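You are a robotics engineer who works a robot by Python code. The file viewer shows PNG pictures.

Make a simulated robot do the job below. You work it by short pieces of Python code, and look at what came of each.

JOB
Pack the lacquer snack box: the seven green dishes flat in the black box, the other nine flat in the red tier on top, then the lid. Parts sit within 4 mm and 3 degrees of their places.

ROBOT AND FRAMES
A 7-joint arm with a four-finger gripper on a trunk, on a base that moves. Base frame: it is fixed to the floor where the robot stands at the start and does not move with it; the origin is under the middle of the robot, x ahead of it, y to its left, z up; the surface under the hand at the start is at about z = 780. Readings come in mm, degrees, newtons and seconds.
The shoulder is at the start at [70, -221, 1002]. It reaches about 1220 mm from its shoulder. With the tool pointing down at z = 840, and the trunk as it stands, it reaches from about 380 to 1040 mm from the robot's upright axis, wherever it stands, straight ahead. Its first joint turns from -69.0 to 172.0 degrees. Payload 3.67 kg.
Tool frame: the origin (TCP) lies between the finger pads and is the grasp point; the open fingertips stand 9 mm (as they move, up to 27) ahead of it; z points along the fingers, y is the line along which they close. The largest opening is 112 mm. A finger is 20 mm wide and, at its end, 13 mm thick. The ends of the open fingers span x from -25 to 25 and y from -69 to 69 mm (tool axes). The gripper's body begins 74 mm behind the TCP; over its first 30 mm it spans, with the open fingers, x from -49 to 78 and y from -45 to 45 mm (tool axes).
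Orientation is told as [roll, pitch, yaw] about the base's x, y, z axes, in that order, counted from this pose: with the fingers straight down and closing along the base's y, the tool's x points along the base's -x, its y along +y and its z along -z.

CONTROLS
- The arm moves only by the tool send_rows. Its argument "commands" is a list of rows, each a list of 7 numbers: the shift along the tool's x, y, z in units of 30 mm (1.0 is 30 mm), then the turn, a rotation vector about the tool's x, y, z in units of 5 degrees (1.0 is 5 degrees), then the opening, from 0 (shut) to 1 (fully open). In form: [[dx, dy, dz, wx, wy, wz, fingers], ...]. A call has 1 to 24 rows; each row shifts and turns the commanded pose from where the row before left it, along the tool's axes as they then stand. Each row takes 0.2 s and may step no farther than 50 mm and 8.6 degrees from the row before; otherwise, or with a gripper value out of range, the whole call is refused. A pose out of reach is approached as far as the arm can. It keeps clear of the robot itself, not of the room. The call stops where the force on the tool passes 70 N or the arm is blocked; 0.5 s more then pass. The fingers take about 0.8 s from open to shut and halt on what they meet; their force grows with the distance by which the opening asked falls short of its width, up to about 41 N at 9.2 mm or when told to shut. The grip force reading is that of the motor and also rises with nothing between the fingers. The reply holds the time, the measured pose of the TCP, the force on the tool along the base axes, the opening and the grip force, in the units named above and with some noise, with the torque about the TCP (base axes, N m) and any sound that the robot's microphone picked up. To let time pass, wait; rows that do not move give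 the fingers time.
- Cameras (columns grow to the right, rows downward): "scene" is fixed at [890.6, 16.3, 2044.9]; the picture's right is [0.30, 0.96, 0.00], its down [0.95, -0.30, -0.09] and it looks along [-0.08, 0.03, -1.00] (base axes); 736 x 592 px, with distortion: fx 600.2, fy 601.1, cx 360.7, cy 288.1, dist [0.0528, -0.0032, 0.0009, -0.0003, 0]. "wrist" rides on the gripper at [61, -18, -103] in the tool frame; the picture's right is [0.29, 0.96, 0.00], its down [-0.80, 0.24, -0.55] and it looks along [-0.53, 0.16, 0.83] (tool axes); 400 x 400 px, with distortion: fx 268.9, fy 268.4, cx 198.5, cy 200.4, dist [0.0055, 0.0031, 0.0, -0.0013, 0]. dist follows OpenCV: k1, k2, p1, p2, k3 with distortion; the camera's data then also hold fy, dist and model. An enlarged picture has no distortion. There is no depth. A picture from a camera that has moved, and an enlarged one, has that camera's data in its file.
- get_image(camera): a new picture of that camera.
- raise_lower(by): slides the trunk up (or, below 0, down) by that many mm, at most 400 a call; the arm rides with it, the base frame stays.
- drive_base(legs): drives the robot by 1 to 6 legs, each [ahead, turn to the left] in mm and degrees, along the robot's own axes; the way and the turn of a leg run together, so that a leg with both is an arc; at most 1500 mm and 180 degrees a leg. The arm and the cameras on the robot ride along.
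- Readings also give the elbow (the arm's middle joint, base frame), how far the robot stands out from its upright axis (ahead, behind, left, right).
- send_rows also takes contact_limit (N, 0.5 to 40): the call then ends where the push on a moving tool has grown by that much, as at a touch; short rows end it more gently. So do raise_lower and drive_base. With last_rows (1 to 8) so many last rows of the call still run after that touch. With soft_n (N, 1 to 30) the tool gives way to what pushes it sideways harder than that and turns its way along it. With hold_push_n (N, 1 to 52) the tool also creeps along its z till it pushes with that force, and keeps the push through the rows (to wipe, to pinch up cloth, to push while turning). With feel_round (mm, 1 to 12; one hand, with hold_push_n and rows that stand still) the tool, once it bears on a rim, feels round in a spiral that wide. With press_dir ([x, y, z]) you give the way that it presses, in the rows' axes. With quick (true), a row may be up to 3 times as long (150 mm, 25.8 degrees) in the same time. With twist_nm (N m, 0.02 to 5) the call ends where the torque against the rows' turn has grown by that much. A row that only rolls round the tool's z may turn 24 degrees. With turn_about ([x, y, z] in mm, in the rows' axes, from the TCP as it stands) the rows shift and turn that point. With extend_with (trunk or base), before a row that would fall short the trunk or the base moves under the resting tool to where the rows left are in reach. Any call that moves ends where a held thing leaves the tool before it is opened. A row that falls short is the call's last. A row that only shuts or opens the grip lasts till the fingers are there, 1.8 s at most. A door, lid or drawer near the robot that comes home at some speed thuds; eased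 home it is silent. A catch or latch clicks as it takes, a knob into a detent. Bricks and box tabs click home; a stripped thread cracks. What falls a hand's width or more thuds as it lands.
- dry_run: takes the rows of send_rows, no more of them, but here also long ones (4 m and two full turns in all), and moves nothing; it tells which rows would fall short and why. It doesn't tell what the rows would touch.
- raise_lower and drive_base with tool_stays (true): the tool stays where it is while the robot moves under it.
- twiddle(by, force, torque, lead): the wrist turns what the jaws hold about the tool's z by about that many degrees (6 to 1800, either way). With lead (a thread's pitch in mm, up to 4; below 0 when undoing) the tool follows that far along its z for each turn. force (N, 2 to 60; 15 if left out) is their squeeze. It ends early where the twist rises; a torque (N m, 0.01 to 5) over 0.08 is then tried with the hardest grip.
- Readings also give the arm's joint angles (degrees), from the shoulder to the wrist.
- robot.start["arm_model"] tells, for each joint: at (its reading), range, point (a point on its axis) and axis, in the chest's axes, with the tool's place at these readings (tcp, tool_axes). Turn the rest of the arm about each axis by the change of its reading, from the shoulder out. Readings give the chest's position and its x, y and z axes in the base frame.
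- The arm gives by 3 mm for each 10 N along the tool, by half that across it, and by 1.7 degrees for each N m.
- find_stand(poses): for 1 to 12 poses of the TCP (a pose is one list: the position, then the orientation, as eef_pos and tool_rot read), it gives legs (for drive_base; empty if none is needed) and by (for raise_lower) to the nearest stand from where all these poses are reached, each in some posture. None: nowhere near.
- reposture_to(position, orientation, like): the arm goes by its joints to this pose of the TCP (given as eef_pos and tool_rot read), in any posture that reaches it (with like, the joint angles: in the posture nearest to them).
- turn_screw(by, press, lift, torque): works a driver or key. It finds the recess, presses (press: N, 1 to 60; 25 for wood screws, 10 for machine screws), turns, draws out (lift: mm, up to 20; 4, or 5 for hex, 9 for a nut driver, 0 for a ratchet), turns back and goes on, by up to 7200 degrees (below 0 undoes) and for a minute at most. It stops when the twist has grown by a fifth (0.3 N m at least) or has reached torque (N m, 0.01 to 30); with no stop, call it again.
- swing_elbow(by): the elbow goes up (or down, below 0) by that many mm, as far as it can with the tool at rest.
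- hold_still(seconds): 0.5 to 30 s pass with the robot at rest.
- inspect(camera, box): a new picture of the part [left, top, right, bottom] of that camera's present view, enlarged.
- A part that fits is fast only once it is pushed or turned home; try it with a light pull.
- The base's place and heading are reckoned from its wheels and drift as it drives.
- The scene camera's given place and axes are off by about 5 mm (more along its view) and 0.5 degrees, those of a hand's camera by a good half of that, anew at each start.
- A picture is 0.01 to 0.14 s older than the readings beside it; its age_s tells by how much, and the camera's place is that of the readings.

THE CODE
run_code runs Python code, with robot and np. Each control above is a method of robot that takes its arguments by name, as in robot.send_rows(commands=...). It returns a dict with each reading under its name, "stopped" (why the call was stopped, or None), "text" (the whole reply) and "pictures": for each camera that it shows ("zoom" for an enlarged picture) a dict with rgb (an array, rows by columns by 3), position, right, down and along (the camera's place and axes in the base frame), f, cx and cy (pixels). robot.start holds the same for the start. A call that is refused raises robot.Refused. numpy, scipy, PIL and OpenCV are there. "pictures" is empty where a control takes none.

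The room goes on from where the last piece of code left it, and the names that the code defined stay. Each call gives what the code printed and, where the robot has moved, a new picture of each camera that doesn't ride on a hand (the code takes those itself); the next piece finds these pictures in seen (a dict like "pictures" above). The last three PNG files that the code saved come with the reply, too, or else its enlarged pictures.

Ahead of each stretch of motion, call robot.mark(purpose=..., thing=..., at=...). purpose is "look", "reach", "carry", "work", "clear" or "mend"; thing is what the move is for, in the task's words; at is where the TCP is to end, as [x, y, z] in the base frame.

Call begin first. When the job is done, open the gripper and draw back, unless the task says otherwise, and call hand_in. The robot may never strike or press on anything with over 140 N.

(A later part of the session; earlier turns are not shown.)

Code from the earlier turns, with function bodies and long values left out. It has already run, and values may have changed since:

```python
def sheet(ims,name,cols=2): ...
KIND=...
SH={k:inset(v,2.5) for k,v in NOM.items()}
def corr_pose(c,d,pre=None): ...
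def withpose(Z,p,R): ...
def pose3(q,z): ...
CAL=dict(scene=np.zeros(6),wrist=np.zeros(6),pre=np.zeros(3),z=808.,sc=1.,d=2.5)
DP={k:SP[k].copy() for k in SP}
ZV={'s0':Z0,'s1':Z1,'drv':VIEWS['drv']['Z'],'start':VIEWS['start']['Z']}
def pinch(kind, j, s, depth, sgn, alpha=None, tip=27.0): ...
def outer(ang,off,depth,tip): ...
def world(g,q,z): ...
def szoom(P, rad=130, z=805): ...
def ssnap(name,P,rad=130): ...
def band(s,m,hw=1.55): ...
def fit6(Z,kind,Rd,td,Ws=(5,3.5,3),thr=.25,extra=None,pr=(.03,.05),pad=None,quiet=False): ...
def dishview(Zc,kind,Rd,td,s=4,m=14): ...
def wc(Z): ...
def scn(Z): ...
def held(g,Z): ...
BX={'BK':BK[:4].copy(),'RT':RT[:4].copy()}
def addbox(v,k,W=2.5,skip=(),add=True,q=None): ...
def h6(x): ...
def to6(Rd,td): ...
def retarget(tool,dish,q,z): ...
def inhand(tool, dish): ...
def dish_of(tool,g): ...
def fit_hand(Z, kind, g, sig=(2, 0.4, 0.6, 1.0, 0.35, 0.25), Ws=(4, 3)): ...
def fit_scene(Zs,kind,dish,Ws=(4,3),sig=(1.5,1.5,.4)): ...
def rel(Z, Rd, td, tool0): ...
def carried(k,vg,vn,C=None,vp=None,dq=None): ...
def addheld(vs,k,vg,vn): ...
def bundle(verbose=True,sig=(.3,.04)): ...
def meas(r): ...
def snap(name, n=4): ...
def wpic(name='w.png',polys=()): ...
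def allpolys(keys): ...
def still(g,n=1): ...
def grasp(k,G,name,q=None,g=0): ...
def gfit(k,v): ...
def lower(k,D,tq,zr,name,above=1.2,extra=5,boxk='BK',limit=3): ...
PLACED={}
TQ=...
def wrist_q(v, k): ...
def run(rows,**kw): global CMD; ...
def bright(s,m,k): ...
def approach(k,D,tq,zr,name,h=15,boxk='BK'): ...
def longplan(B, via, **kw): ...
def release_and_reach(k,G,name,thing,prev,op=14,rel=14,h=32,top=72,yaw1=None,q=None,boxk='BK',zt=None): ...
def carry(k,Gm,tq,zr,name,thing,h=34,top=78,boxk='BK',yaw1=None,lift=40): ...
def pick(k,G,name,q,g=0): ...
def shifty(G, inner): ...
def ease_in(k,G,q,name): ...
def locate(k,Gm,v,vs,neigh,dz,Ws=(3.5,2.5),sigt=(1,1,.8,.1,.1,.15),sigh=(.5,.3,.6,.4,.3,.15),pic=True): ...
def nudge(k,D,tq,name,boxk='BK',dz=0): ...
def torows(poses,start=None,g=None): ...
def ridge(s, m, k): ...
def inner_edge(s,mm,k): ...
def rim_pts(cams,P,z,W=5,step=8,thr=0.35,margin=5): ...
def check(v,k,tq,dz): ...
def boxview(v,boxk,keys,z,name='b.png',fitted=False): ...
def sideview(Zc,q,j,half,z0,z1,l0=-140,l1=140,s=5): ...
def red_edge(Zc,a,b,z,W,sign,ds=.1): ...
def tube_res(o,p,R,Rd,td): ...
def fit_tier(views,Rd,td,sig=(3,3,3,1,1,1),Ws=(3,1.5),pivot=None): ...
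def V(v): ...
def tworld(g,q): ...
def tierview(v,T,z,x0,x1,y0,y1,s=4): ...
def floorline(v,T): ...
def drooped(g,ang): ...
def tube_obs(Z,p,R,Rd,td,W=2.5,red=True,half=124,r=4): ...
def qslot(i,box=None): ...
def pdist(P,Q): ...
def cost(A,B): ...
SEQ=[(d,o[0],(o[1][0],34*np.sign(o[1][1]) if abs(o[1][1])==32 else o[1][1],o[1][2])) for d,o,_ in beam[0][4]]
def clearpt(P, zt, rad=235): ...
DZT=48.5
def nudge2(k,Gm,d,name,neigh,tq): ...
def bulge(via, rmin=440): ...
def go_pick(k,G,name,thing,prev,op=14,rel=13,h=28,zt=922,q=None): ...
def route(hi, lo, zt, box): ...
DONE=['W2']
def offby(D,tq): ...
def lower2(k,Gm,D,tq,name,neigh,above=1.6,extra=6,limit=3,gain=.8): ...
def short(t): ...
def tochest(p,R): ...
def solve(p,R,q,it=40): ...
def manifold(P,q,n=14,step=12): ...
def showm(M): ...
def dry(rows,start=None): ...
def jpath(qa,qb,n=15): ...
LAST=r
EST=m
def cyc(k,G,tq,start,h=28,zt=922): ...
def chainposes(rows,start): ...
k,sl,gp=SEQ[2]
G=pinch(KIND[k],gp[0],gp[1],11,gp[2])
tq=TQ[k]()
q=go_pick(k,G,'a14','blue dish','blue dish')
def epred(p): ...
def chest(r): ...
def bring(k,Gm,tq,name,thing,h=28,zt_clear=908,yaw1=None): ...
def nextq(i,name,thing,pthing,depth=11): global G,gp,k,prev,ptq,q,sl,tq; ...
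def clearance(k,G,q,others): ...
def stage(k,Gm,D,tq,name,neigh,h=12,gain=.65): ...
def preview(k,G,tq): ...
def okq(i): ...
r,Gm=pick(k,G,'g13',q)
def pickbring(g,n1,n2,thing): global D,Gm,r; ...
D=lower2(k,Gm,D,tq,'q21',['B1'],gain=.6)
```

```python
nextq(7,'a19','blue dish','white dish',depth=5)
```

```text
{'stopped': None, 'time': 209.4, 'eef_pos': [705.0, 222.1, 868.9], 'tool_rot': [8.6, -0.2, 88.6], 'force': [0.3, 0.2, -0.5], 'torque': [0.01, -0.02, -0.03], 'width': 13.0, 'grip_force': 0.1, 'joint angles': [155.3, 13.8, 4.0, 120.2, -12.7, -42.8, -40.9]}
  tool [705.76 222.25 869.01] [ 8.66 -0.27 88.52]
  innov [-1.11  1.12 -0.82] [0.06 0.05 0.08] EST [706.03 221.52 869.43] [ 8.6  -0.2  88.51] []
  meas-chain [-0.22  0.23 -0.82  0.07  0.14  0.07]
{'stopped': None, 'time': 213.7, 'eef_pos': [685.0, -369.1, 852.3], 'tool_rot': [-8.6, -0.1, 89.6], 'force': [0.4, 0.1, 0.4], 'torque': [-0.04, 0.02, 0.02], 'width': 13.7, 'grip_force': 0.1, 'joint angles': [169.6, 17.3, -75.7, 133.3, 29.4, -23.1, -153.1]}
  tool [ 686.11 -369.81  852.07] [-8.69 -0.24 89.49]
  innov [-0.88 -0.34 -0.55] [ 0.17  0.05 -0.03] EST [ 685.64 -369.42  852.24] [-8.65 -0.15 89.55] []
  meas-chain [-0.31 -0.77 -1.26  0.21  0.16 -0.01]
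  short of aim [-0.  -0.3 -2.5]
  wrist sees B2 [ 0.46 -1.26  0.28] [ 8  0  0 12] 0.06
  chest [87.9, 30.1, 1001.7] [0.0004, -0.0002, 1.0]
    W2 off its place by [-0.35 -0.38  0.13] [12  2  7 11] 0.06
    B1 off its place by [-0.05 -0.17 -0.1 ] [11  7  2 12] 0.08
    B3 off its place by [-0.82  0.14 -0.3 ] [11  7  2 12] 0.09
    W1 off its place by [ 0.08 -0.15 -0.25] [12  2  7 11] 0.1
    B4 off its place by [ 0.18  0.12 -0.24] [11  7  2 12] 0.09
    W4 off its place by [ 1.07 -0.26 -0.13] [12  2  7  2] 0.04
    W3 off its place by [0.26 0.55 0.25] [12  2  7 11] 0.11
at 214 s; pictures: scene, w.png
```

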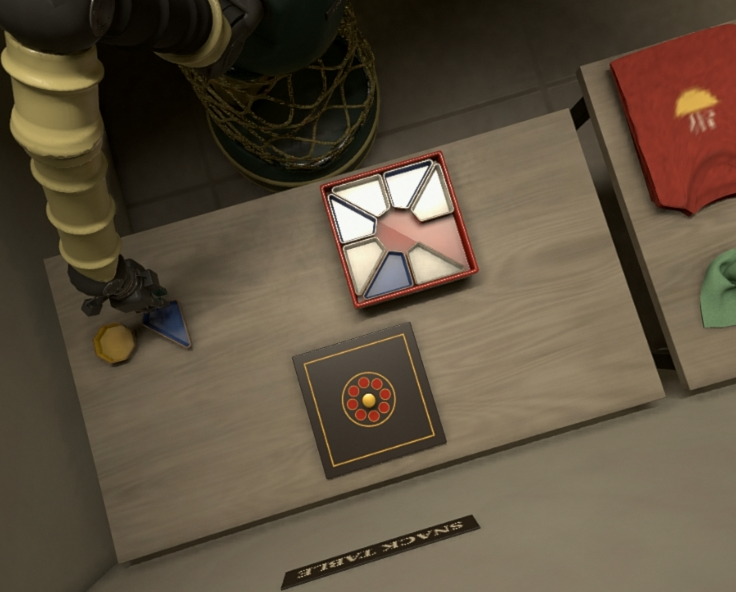

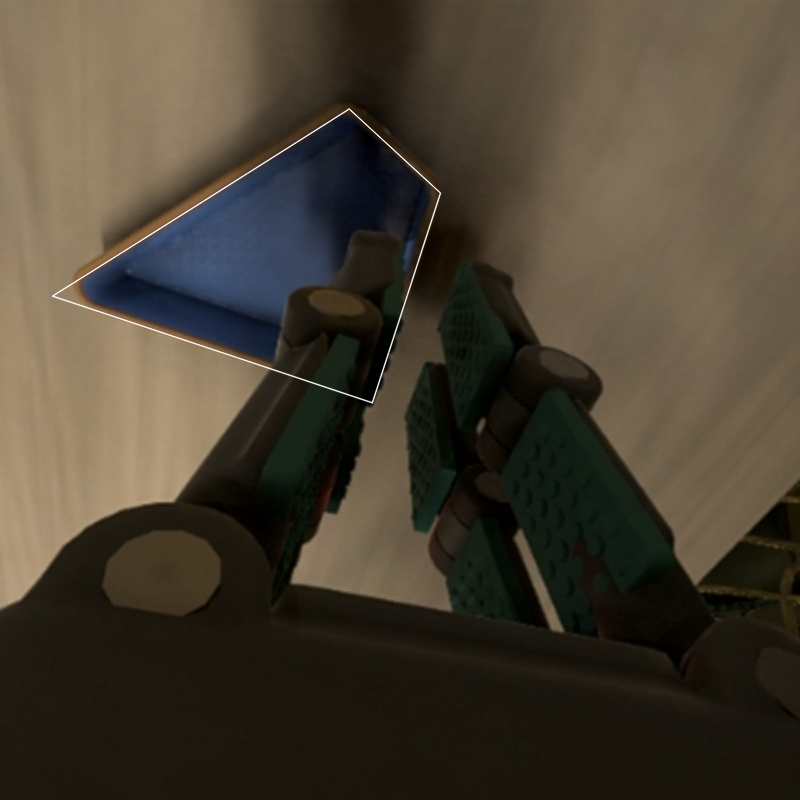

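```python
r,Gm=pick(k,G,'g16',q);chest(r);wpic('w.png',allpolys([k]))
tq=TQ[k]()+[.45,.1,0]
zr=CAL['z']+DZT;B=world(Gm,tq,zr);h=30;pre=(B[0]+[0,0,h],B[1]);zt=B[0][2]+max(908-zr,h+24)
rows=longplan(pre,route(B[0],EST[0]+[0,0,72],zt,275)[::-1],win=(42,35),v0=12,v1=6,rad=45);print(len(rows),robot.dry_run(commands=rows)['text'])
```

```text
{'stopped': None, 'time': 215.3, 'eef_pos': [690.0, -369.9, 826.7], 'tool_rot': [-8.9, 0.4, 89.7], 'force': [-0.8, 0.9, 1.1], 'torque': [-0.01, -0.02, 0.01], 'width': 3.3, 'grip_force': 38.1, 'joint angles': [169.9, 20.5, -74.5, 133.2, 29.3, -19.1, -153.1]}
  tool [ 691.46 -372.6   827.62] [-8.9   0.46 89.62]
  innov [ 0.35 -0.65  0.14] [-0.43 -0.2  -0.15] EST [ 690.58 -370.96  827.1 ] [-8.81  0.23 89.73] []
  meas-chain [ 0.06 -1.31 -1.09 -0.25 -0.04 -0.16]
g16 B2g [ 733.73 -365.56   90.02] d [0. 0. 0.] n [ 8  1  0 12] e 0.08
   moved by [-0.27 -1.41  0.49]
   grip vs plan [ 0.05 -0.92  0.06] [0.11 0.28 0.26]
sg16 B2g [ 734.33 -364.61   89.44] d [ 0.6   0.95 -0.59] n [11  3  2 12] e 0.06
  chest [87.8, 30.1, 1001.8] [0.0003, -0.0003, 1.0]
18 every row is in reach
at 215 s; pictures: scene, w.png
```

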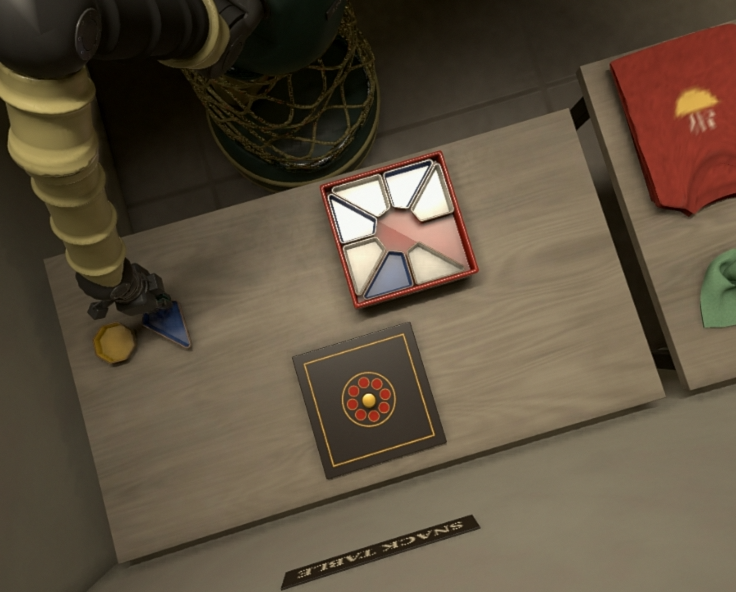

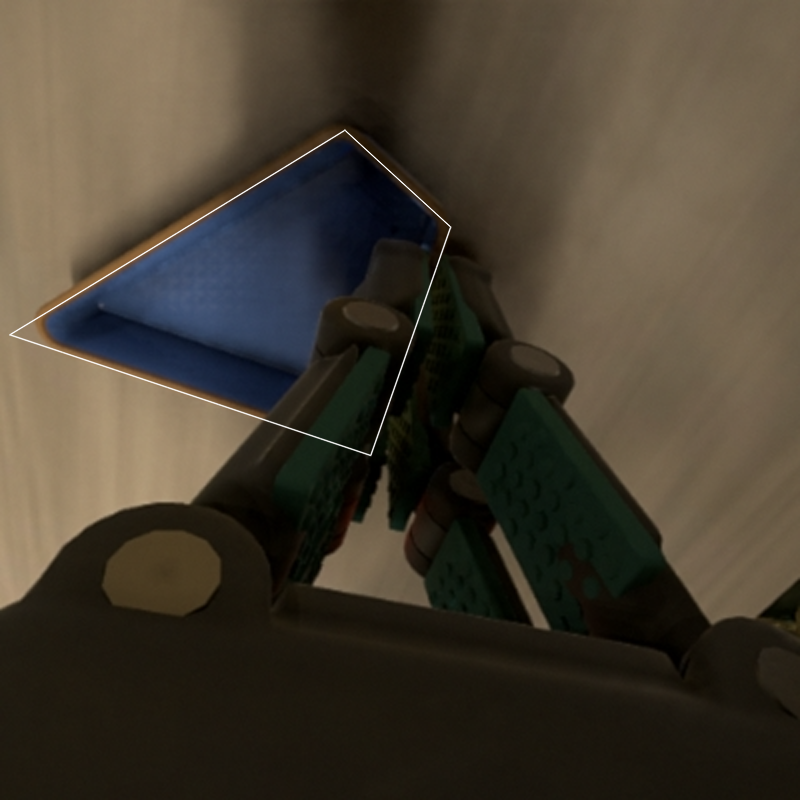

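```python
r=bring(k,Gm,tq,'q22','blue dish',h=30,zt_clear=912)
D=locate(k,Gm,'q22','sq22',DONE,DZT,sigh=(.7,.7,.8,1,.4,.3));print(offby(D,tq).round(2))
```

```text
{'stopped': None, 'time': 219.5, 'eef_pos': [707.7, 222.3, 905.3], 'tool_rot': [-8.9, 0.4, 88.0], 'force': [-0.2, 0.0, -1.1], 'torque': [0.01, 0.02, 0.02], 'width': 3.3, 'grip_force': 37.8, 'joint angles': [161.4, -14.2, -8.6, 125.9, 20.0, -31.7, -68.2]}
  tool [709.23 221.64 904.9 ] [-8.94  0.29 87.91]
  innov [1.24 1.13 0.97] [-0.06 -0.09 -0.13] EST [708.34 221.86 905.  ] [-8.91  0.33 87.98] []
  meas-chain [ 2.13  0.16 -0.73 -0.11 -0.04 -0.22]
  chest [87.6, 30.3, 1002.0] [0.0001, -0.0001, 1.0]
  tool corr [-0.   -0.74  0.11  0.01 -0.01 -0.09] hand [-0.78 -0.38  0.28 -0.18  0.4   0.12]
     held [(0, 13, -0.0), (1, 1, 0.3), (2, 4, 0.27), (3, 19, 0.03)]     scene [(0, 15, 0.1), (1, 3, 0.39), (2, 3, 0.57), (3, 16, 0.07)]     B1 [(0, 2, -0.01), (1, 1, -0.05), (2, 2, 0.09), (3, 12, -0.07)]     W4 [(0, 9, 0.8), (3, 7, 0.07)]     W3 [(0, 12, -0.07), (1, 1, 0.07), (2, 1, 0.23), (3, 3, 0.14)]
  dish [752.13 225.7  882.97  -0.47   0.09  88.  ]
[ 2.07  0.4  29.2  -0.41]
at 219 s; pictures: scene, a.png
```

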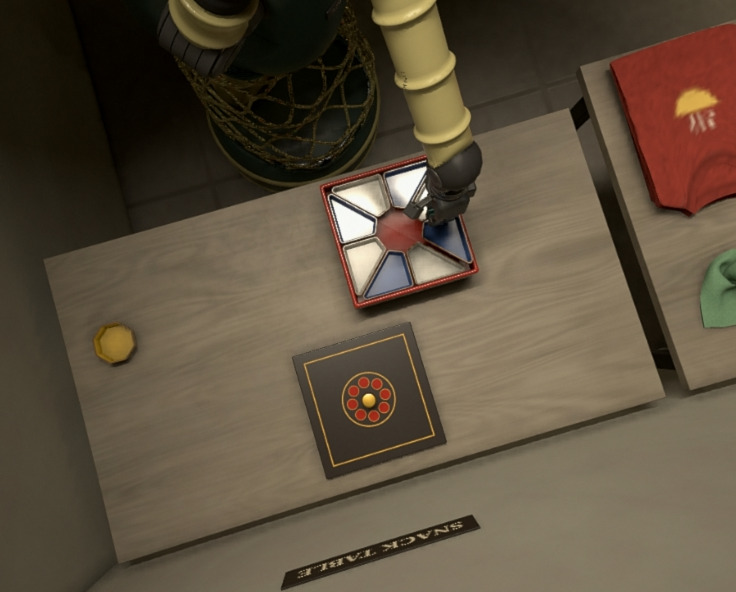

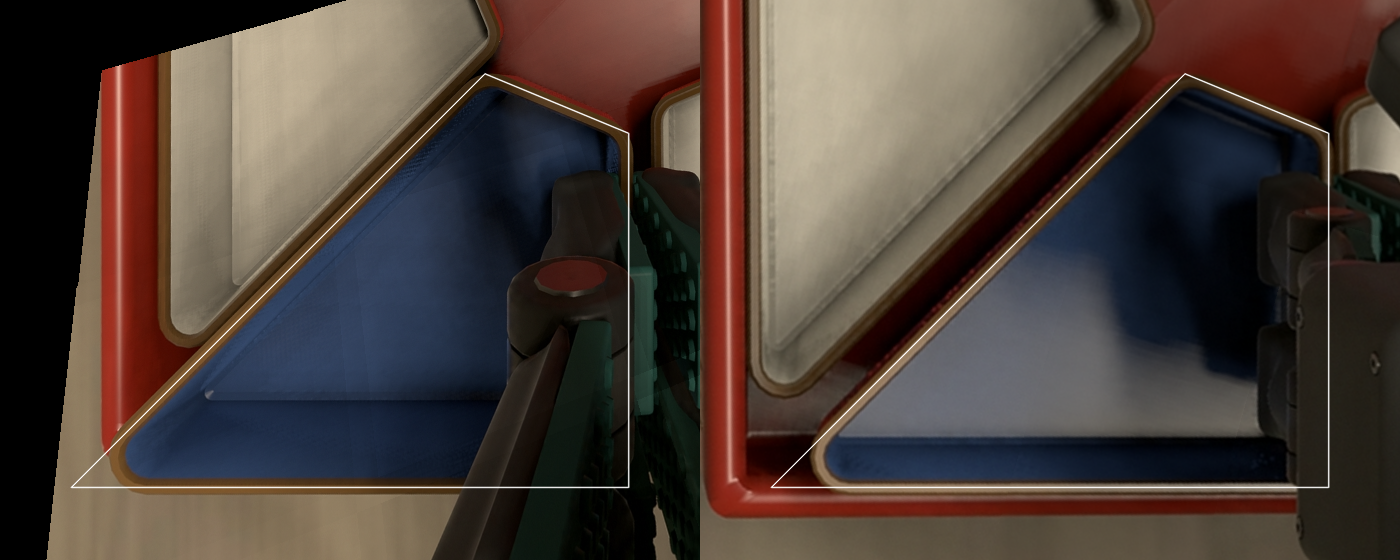

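```python
Gm=inhand((EST[0]+[0,-.74,.11],EST[1]),D);print((G[1].T@(Gm[0]-G[0])).round(2))
D=stage(k,Gm,D,tq,'q23',['W3','W4','B1'],h=16,gain=.7)
```

```text
[ 0.95 -0.48 -0.22]
{'stopped': None, 'time': 220.4, 'eef_pos': [705.5, 221.1, 890.5], 'tool_rot': [-8.9, -0.2, 88.4], 'force': [0.1, 0.5, -0.9], 'torque': [0.01, 0.05, 0.01], 'width': 3.3, 'grip_force': 37.6, 'joint angles': [160.6, -13.3, -8.0, 126.8, 20.1, -29.4, -68.7]}
  tool [707.1  220.15 891.47] [-8.93 -0.16 88.33]
  innov [-0.58 -0.55 -0.72] [0.05 0.06 0.1 ] EST [706.56 220.87 891.31] [-8.95 -0.16 88.32] []
  meas-chain [ 1.43 -0.52 -1.55 -0.06  0.03 -0.1 ]
  tool corr [-0.53 -0.63  0.19 -0.01 -0.01  0.03] hand [-0.26 -0.18  0.24 -0.1   0.15 -0.02]
     held [(0, 13, 0.03), (1, 2, 0.38), (2, 4, 0.07), (3, 19, 0.01)]     scene [(0, 15, 0.04), (1, 1, 0.26), (2, 2, 0.28), (3, 16, 0.06)]     W3 [(0, 12, -0.05), (1, 1, -0.53), (3, 1, 0.07)]     W4 [(0, 9, 0.22), (3, 6, 0.12)]     B1 [(0, 1, 0.04), (2, 2, 0.13), (3, 12, -0.09)]
  dish [750.03 225.55 869.15  -0.13   0.13  88.38]
  off by [-0.03  0.25 15.38 -0.04]
at 220 s; pictures: scene, a.png
```

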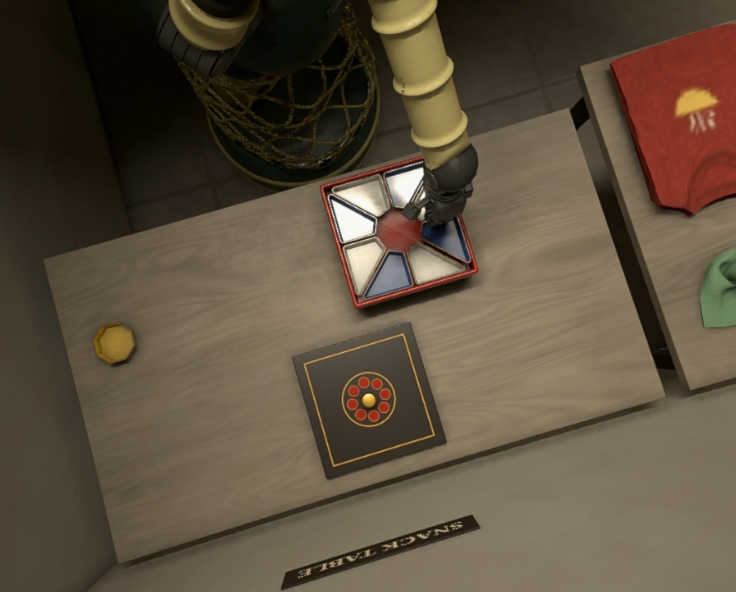

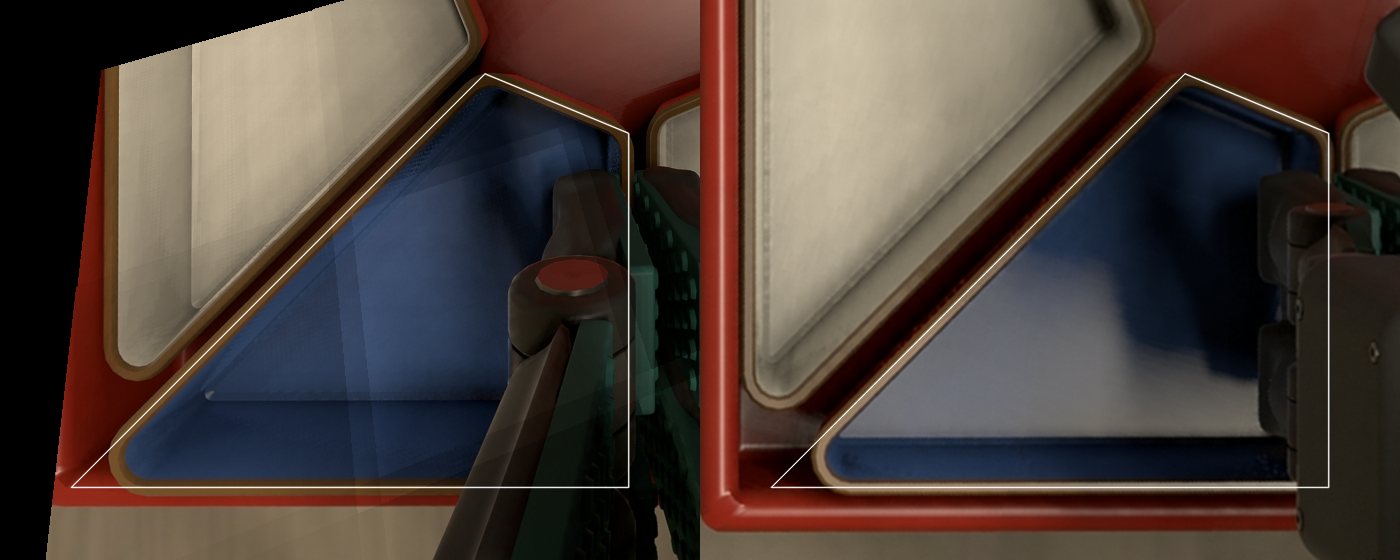

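```python
D=lower2(k,Gm,D,tq,'q24',['W3','W4','B1'],above=7.8,extra=0,gain=.6)
```

```text
{'stopped': None, 'time': 221.2, 'eef_pos': [705.7, 221.7, 883.8], 'tool_rot': [-8.9, -0.2, 88.4], 'force': [0.4, -0.2, -0.8], 'torque': [-0.04, 0.06, -0.01], 'width': 3.3, 'grip_force': 37.4, 'joint angles': [159.9, -13.1, -7.8, 127.0, 20.2, -28.4, -68.6]}
  tool [706.62 220.58 883.49] [-9.   -0.18 88.43]
  innov [-0.37  0.49  0.02] [-0.1   0.12  0.07] EST [706.36 220.87 883.63] [-9.01 -0.25 88.37] []
  meas-chain [ 1.32  0.2  -1.2  -0.18  0.12 -0.07]
  rows 2 of them slow 0
  tool corr [-0.65 -0.25 -0.   -0.01  0.01 -0.01] hand [-0.28 -0.17  0.23 -0.14  0.17 -0.03]
     held [(0, 13, -0.01), (1, 2, 0.45), (2, 4, 0.05), (3, 19, -0.0)]     scene [(0, 15, 0.07), (1, 1, 0.04), (2, 3, 0.27), (3, 16, 0.03)]     W3 [(0, 12, -0.04), (1, 1, -0.59), (2, 1, 0.19), (3, 1, 0.12)]     W4 [(0, 12, -0.01), (1, 1, -0.03)]     B1 [(2, 2, 0.1), (3, 12, -0.09)]
  dish [749.72 225.99 861.32  -0.07   0.11  88.39]
  off by [-0.34  0.69  7.54 -0.02]
at 221 s; pictures: scene, a.png
```

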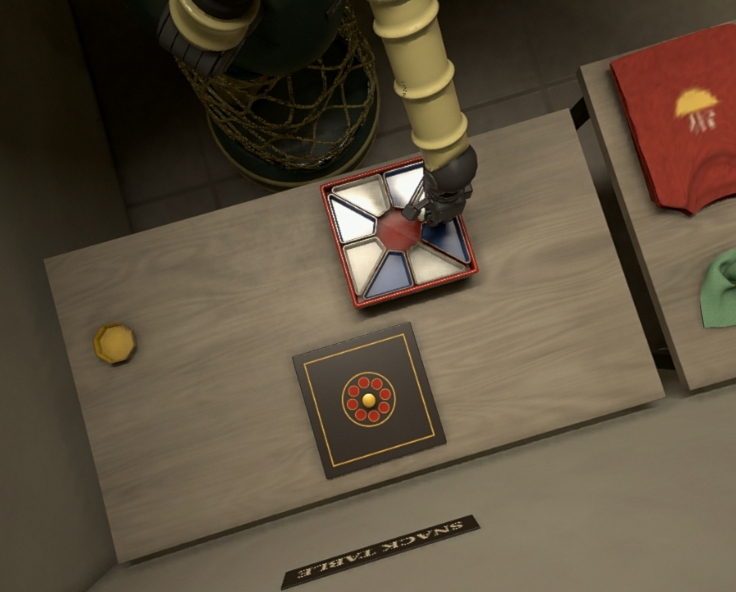

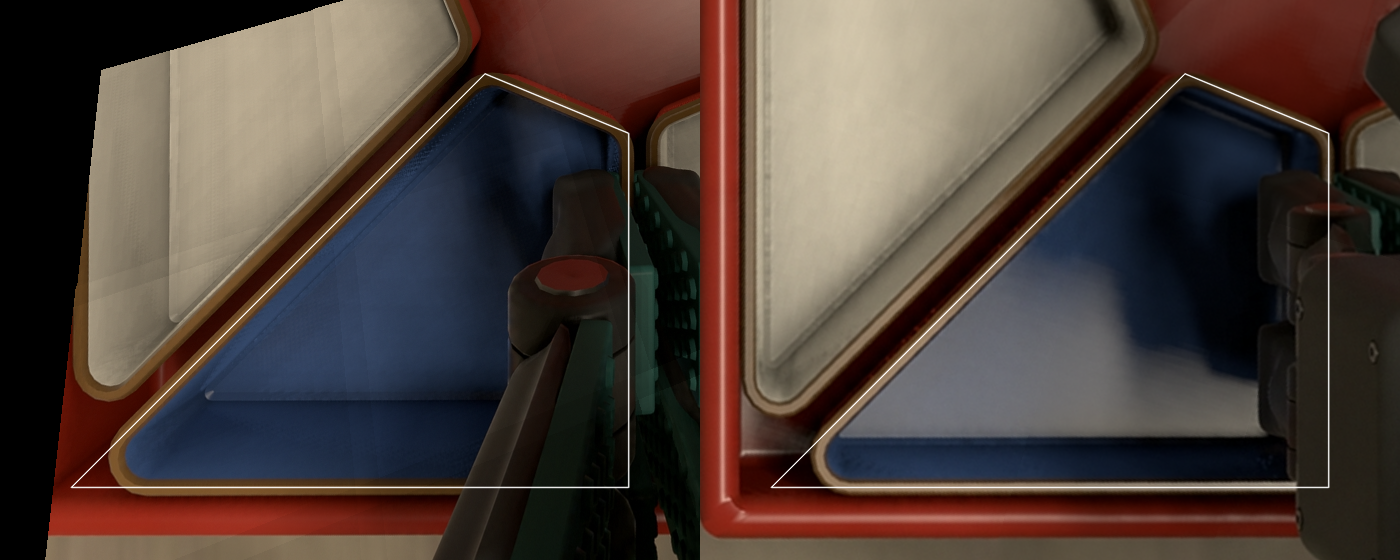

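```python
for n,m_ in [(2,0),(3,0),(3,1),(4,1)]:
    ang=22.5+45*n;G_=outer(ang,0,4.5,19.6);tq_=np.array([BX['TT'][0],BX['TT'][1],BX['TT'][2]+22.5+45*m_-ang])
    preview('OC',G_,tq_)
print(np.mean([TQ[n]()[:2] for n in DONE+['B2']],0),BX['TT'])
```

```text
OC pick [ 739. -480.  820.] -3 place [704. 140. 869.] 21 21 19 every row is in reach
OC pick [ 739. -480.  820.] 42 place [704. 140. 869.] 21 21 19 every row is in reach
OC pick [ 739. -480.  820.] 42 place [704. 140. 869.] 66 21 19 every row is in reach
OC pick [ 739. -480.  820.] 87 place [704. 140. 869.] 66 21 19 every row is in reach
[704.   140.42] [704.    140.42   -1.585 859.6  ]
at 221 s; pictures: scene
```

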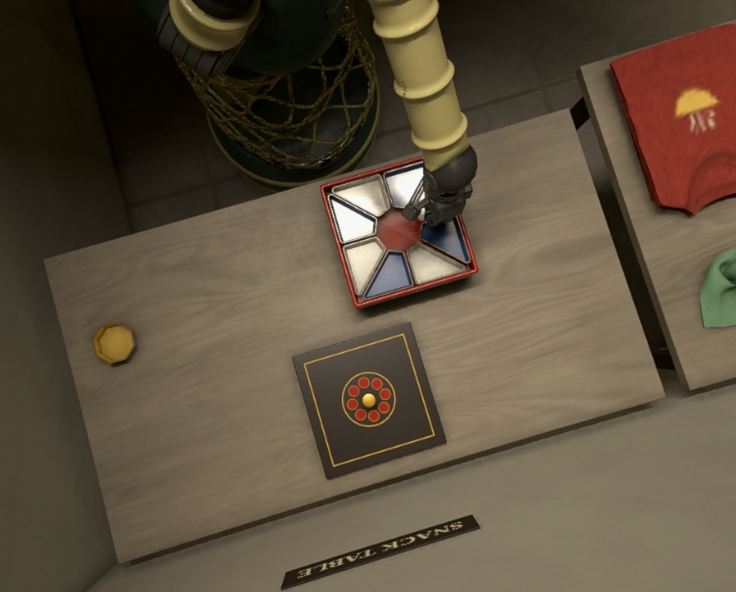

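```python
robot.mark(purpose='clear',thing='blue dish',at=(EST[0]+[0,0,40]).round().tolist())
r=run(still(11.5/112));print(r['text'][-300:])
snap('r3');ssnap('sr3',BX['TT'],185)
for n in ['B2','W3','W4']: check('sr3',n,TQ[n](),DZT)
q_=PLACED['B2'];sheet([dishview(withpose(ZV['r3'],*corr_pose(ZV['r3'][0],CAL['wrist'])),KIND['B2'],*pose3(q_,CAL['z']+DZT),s=5),dishview(scn(ZV['sr3']),KIND['B2'],*pose3(q_,CAL['z']+DZT),s=5)],'a.png')
```

```text
{'stopped': None, 'time': 221.8, 'eef_pos': [705.9, 221.6, 883.8], 'tool_rot': [-8.9, -0.2, 88.4], 'force': [0.4, 0.0, -1.0], 'torque': [0.02, 0.02, -0.01], 'width': 12.1, 'grip_force': 0.0, 'joint angles': [159.8, -13.0, -7.8, 126.9, 20.2, -28.4, -68.6]}
  tool [706.76 220.4  883.4 ] [-8.97 -0.18 88.43]
  innov [-0.03  0.12 -0.04] [-0.05  0.08  0.04] EST [706.35 220.93 883.62] [-8.98 -0.22 88.39] []
  meas-chain [ 1.49  0.06 -1.25 -0.18  0.14 -0.07]
 a turn about the tool's z of: [10.0, -180.0]
trunk travel left (down, up): [-450.0, 390.0]
robot x, y, heading: [88.1, 32.4, 39.4]
stands out: [640.0, 280.0, 300.0, 313.0]
chest position: [87.7, 30.3, 1002.0]
chest axes: [[0.7757, 0.6311, -0.0001], [-0.6311, 0.7757, 0.0002], [0.0002, -0.0001, 1.0]]
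    B2 off its place by [-0.82  1.03 -0.07] [11  3  2 12] 0.1
    W3 off its place by [0.33 0.62 0.25] [5] 0.0
    W4 off its place by [ 0.89 -0.26 -0.18] [12  2  7  1] 0.07
at 222 s; pictures: scene, a.png
```

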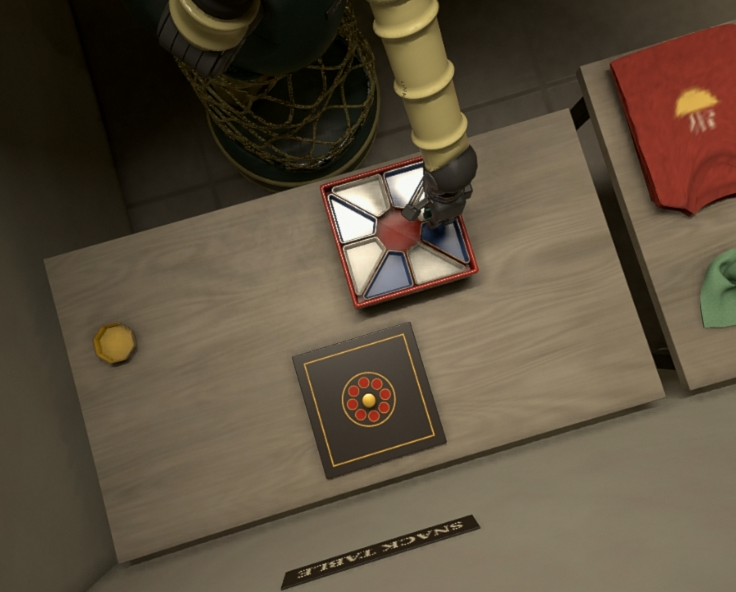

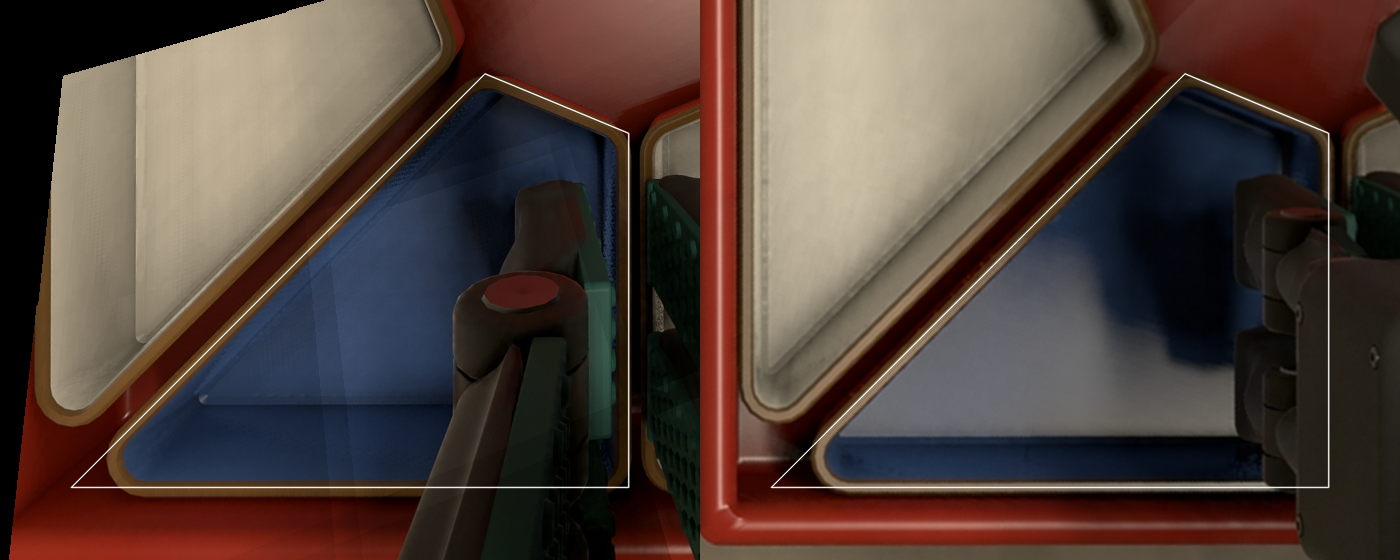

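```python
DONE.append('B2');k='OC';ang=22.5+90;G=outer(ang,0,4.5,19.6)
TQ['OC']=lambda:np.array([BX['TT'][0],BX['TT'][1],BX['TT'][2]-90]);tq=TQ[k]()
q=go_pick(k,G,'a20','yellow dish','blue dish',op=93,rel=0,h=28);chest(LAST)
for n in DONE: check('sa20',n,TQ[n](),DZT)
boxview('sa20','TT',DONE+['OC'],CAL['z']+DZT)
```

```text
{'stopped': None, 'time': 226.4, 'eef_pos': [739.7, -478.4, 847.1], 'tool_rot': [0.2, -0.1, -3.3], 'force': [0.2, 0.7, 0.7], 'torque': [0.0, -0.01, 0.0], 'width': 92.6, 'grip_force': 0.0, 'joint angles': [155.4, 25.5, -81.1, 114.9, 32.7, -41.1, -64.9]}
  tool [ 739.93 -477.41  849.  ] [ 0.15 -0.15 -3.17]
  innov [ 0.14  0.81 -1.7 ] [ 0.29 -0.17  0.17] EST [ 739.81 -477.95  848.14] [ 0.15 -0.11 -3.25] []
  meas-chain [ 0.47  0.66 -1.2   0.14 -0.07  0.08]
  short of aim [ 0.6  1.6 -0.2]
  wrist sees OC [ 0.91  0.55 -0.03] [0 0 0 0 1 3 3 3] 0.06
  chest [87.9, 30.2, 1001.5] [0.0004, -0.0001, 1.0]
    W2 off its place by [-0.34 -0.37  0.06] [12  2  7 11] 0.09
    B1 off its place by [-0.04 -0.2  -0.11] [11  7  2 12] 0.07
    B3 off its place by [-0.89  0.09 -0.3 ] [11  7  2 12] 0.1
    W1 off its place by [ 0.07 -0.15 -0.25] [12  2  7 11] 0.09
    B4 off its place by [ 0.16  0.13 -0.21] [11  7  2 12] 0.09
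    W4 off its place by [ 0.87 -0.2  -0.36] [12  2  7  1] 0.09
    W3 off its place by [0.25 0.54 0.23] [12  2  7 11] 0.11
    B2 off its place by [-0.56  0.97  0.04] [11  7  2 12] 0.09
at 226 s; pictures: scene, w.png, b.png
```

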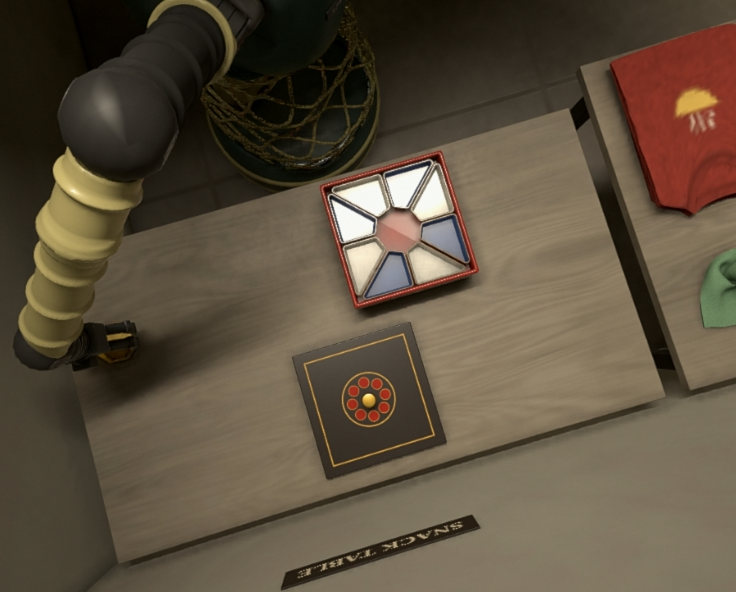

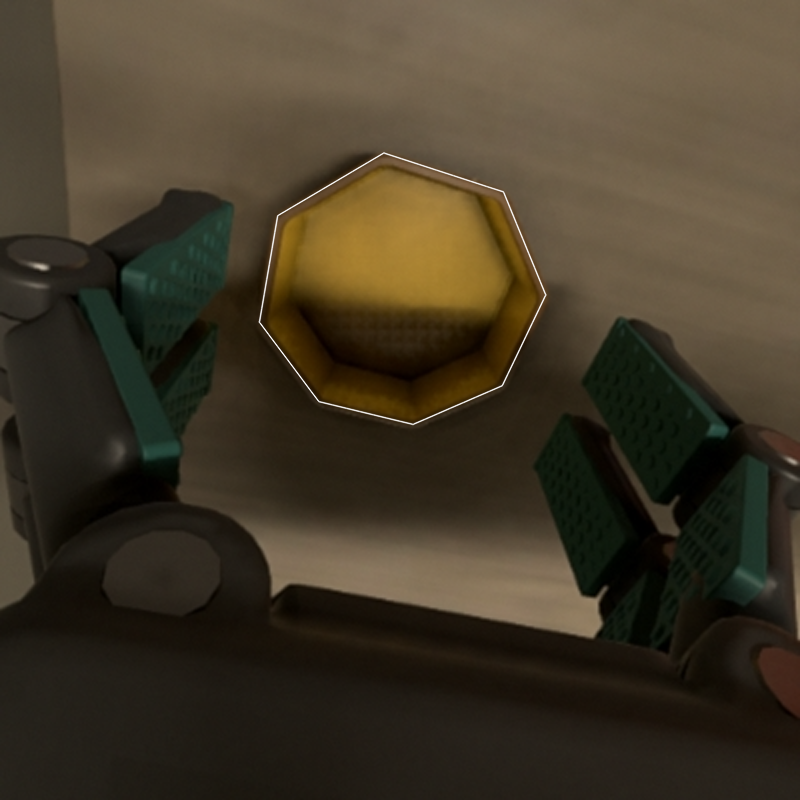

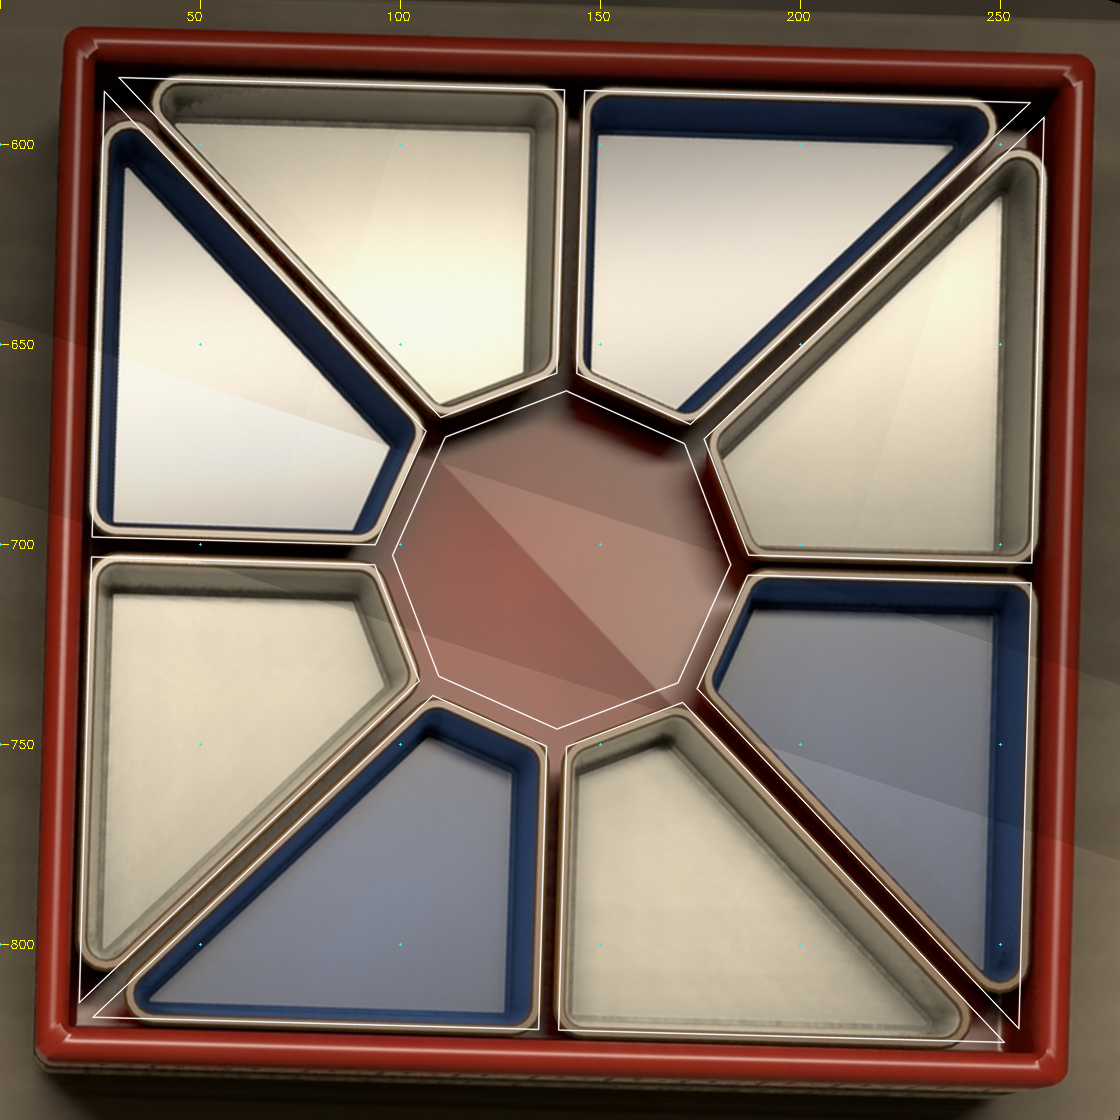

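```python
q=(q+DP[k])/2
r=grasp(k,G,'g17',q,74/112);Gm=gfit(k,'g17');chest(r)
ssnap('sg17',DP[k],100)
sheet([dishview(withpose(ZV['g17'],*corr_pose(ZV['g17'][0],CAL['wrist'])),KIND[k],*pose3(DP['OCg'],CAL['z']),s=5),dishview(scn(ZV['sg17']),KIND[k],*pose3(DP['OCg'],CAL['z']),s=5)],'a.png');wpic('w.png',allpolys([k]))
```

```text
{'stopped': None, 'time': 228.0, 'eef_pos': [738.4, -479.1, 820.0], 'tool_rot': [0.1, 0.2, -3.5], 'force': [0.0, 0.4, -0.4], 'torque': [0.07, -0.02, -0.03], 'width': 80.2, 'grip_force': 26.2, 'joint angles': [155.1, 27.8, -79.8, 115.3, 33.2, -38.1, -64.9]}
  tool [ 739.61 -479.19  820.21] [ 0.04  0.09 -3.65]
  innov [-0.68  0.08 -0.27] [ 0.08  0.14 -0.17] EST [ 739.3  -479.18  820.22] [ 0.04  0.08 -3.5 ] []
  meas-chain [-0.19  0.75 -1.38  0.2   0.08 -0.1 ]
g17 OCg [ 739.95 -479.21 -115.92] d [0. 0. 0.] n [0 0 0 0 1 3 3 3] e 0.06
   moved by [ 0.72  0.3  -0.03]
   grip vs plan [ 0.65 -0.01  0.15] [-0.04  0.08  0.08]
  chest [88.0, 29.9, 1001.5] [0.0005, -0.0004, 1.0]
at 228 s; pictures: scene, a.png, w.png
```

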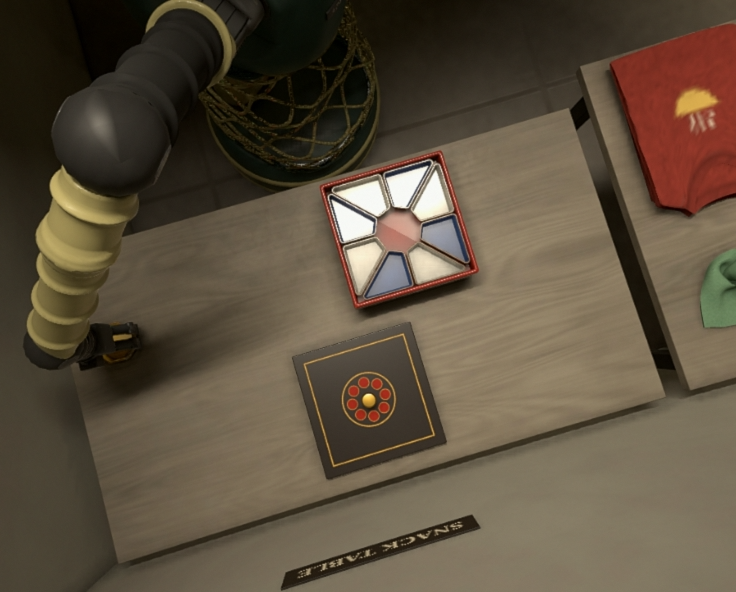

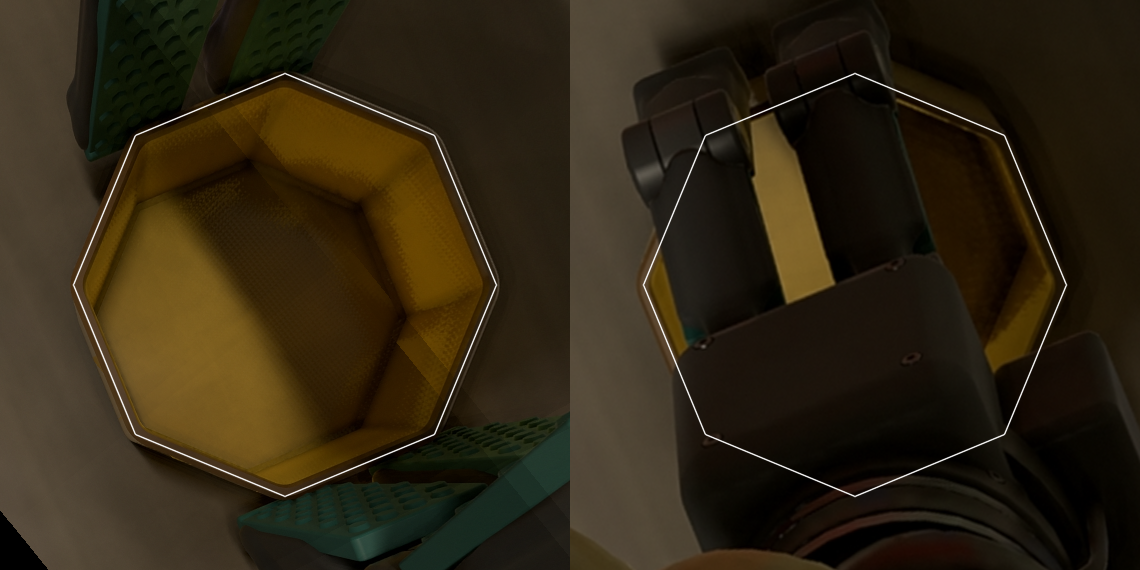

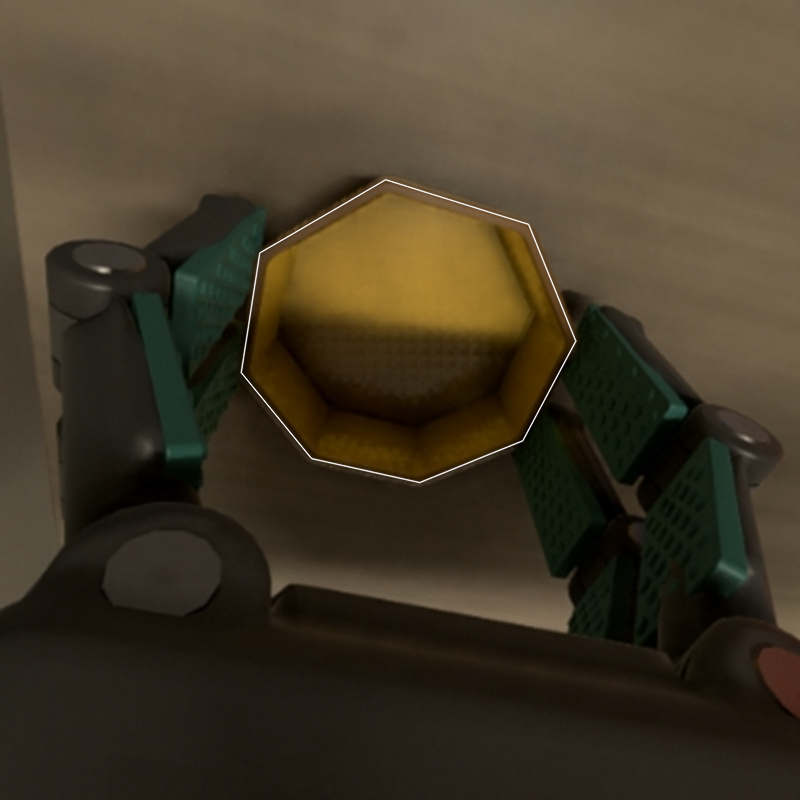

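```python
r=bring(k,Gm,tq,'q25','yellow dish',h=30,zt_clear=912)
D=locate(k,Gm,'q25','sq25',DONE,DZT,sigh=(.7,.5,.8,.5,1,.3));print(offby(D,tq).round(2))
```

```text
{'stopped': None, 'time': 232.3, 'eef_pos': [701.2, 142.5, 898.2], 'tool_rot': [-0.3, 0.1, 20.8], 'force': [0.2, 0.4, 0.0], 'torque': [-0.01, -0.03, -0.01], 'width': 80.2, 'grip_force': 26.3, 'joint angles': [160.0, -13.8, -19.3, 129.0, 30.1, -39.9, -20.0]}
  tool [702.96 140.93 901.07] [-0.19  0.06 20.9 ]
  innov [-1.16  0.92 -0.04] [-0.46 -0.07 -0.02] EST [702.18 141.63 899.64] [-0.18  0.07 20.85] []
  meas-chain [-0.71  1.43  0.47 -0.29 -0.06 -0.05]
  chest [87.6, 30.2, 1002.4] [0.0001, -0.0001, 1.0]
  tool corr [-0.21 -0.28 -0.87  0.05  0.    0.01] hand [-0.09  0.02 -0.11 -0.07  0.13  0.01]
     held [(0, 1, -1.73), (3, 1, -0.05), (5, 4, -0.13), (6, 4, -0.01), (7, 5, -0.04)]     scene [(0, 1, 0.04), (1, 1, -0.38), (2, 2, -0.84), (3, 1, 1.56)]     W2 [(0, 2, -0.17), (1, 1, -0.25), (2, 4, -0.04)]     B1 [(1, 5, 0.23), (2, 2, -0.58), (3, 7, -0.1)]     B3 [(1, 6, 0.15), (2, 2, 0.25), (3, 2, 0.08)]     W1 [(0, 1, -0.1), (2, 6, 0.18)]     B4 [(0, 2, -0.37), (1, 6, 0.35), (3, 1, 0.01)]     W4 [(0, 9, 0.01), (2, 6, -0.0), (3, 1, -0.31)]     W3 [(0, 7, -0.01), (2, 2, 0.08), (3, 1, 0.17)]     B2 [(0, 7, 0.09), (1, 2, 0.06), (3, 10, 0.08)]
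  dish [702.69 141.59 883.93  -0.14   0.06 -91.57]
[-1.31  1.17 30.15  0.02]
at 232 s; pictures: scene, a.png
```

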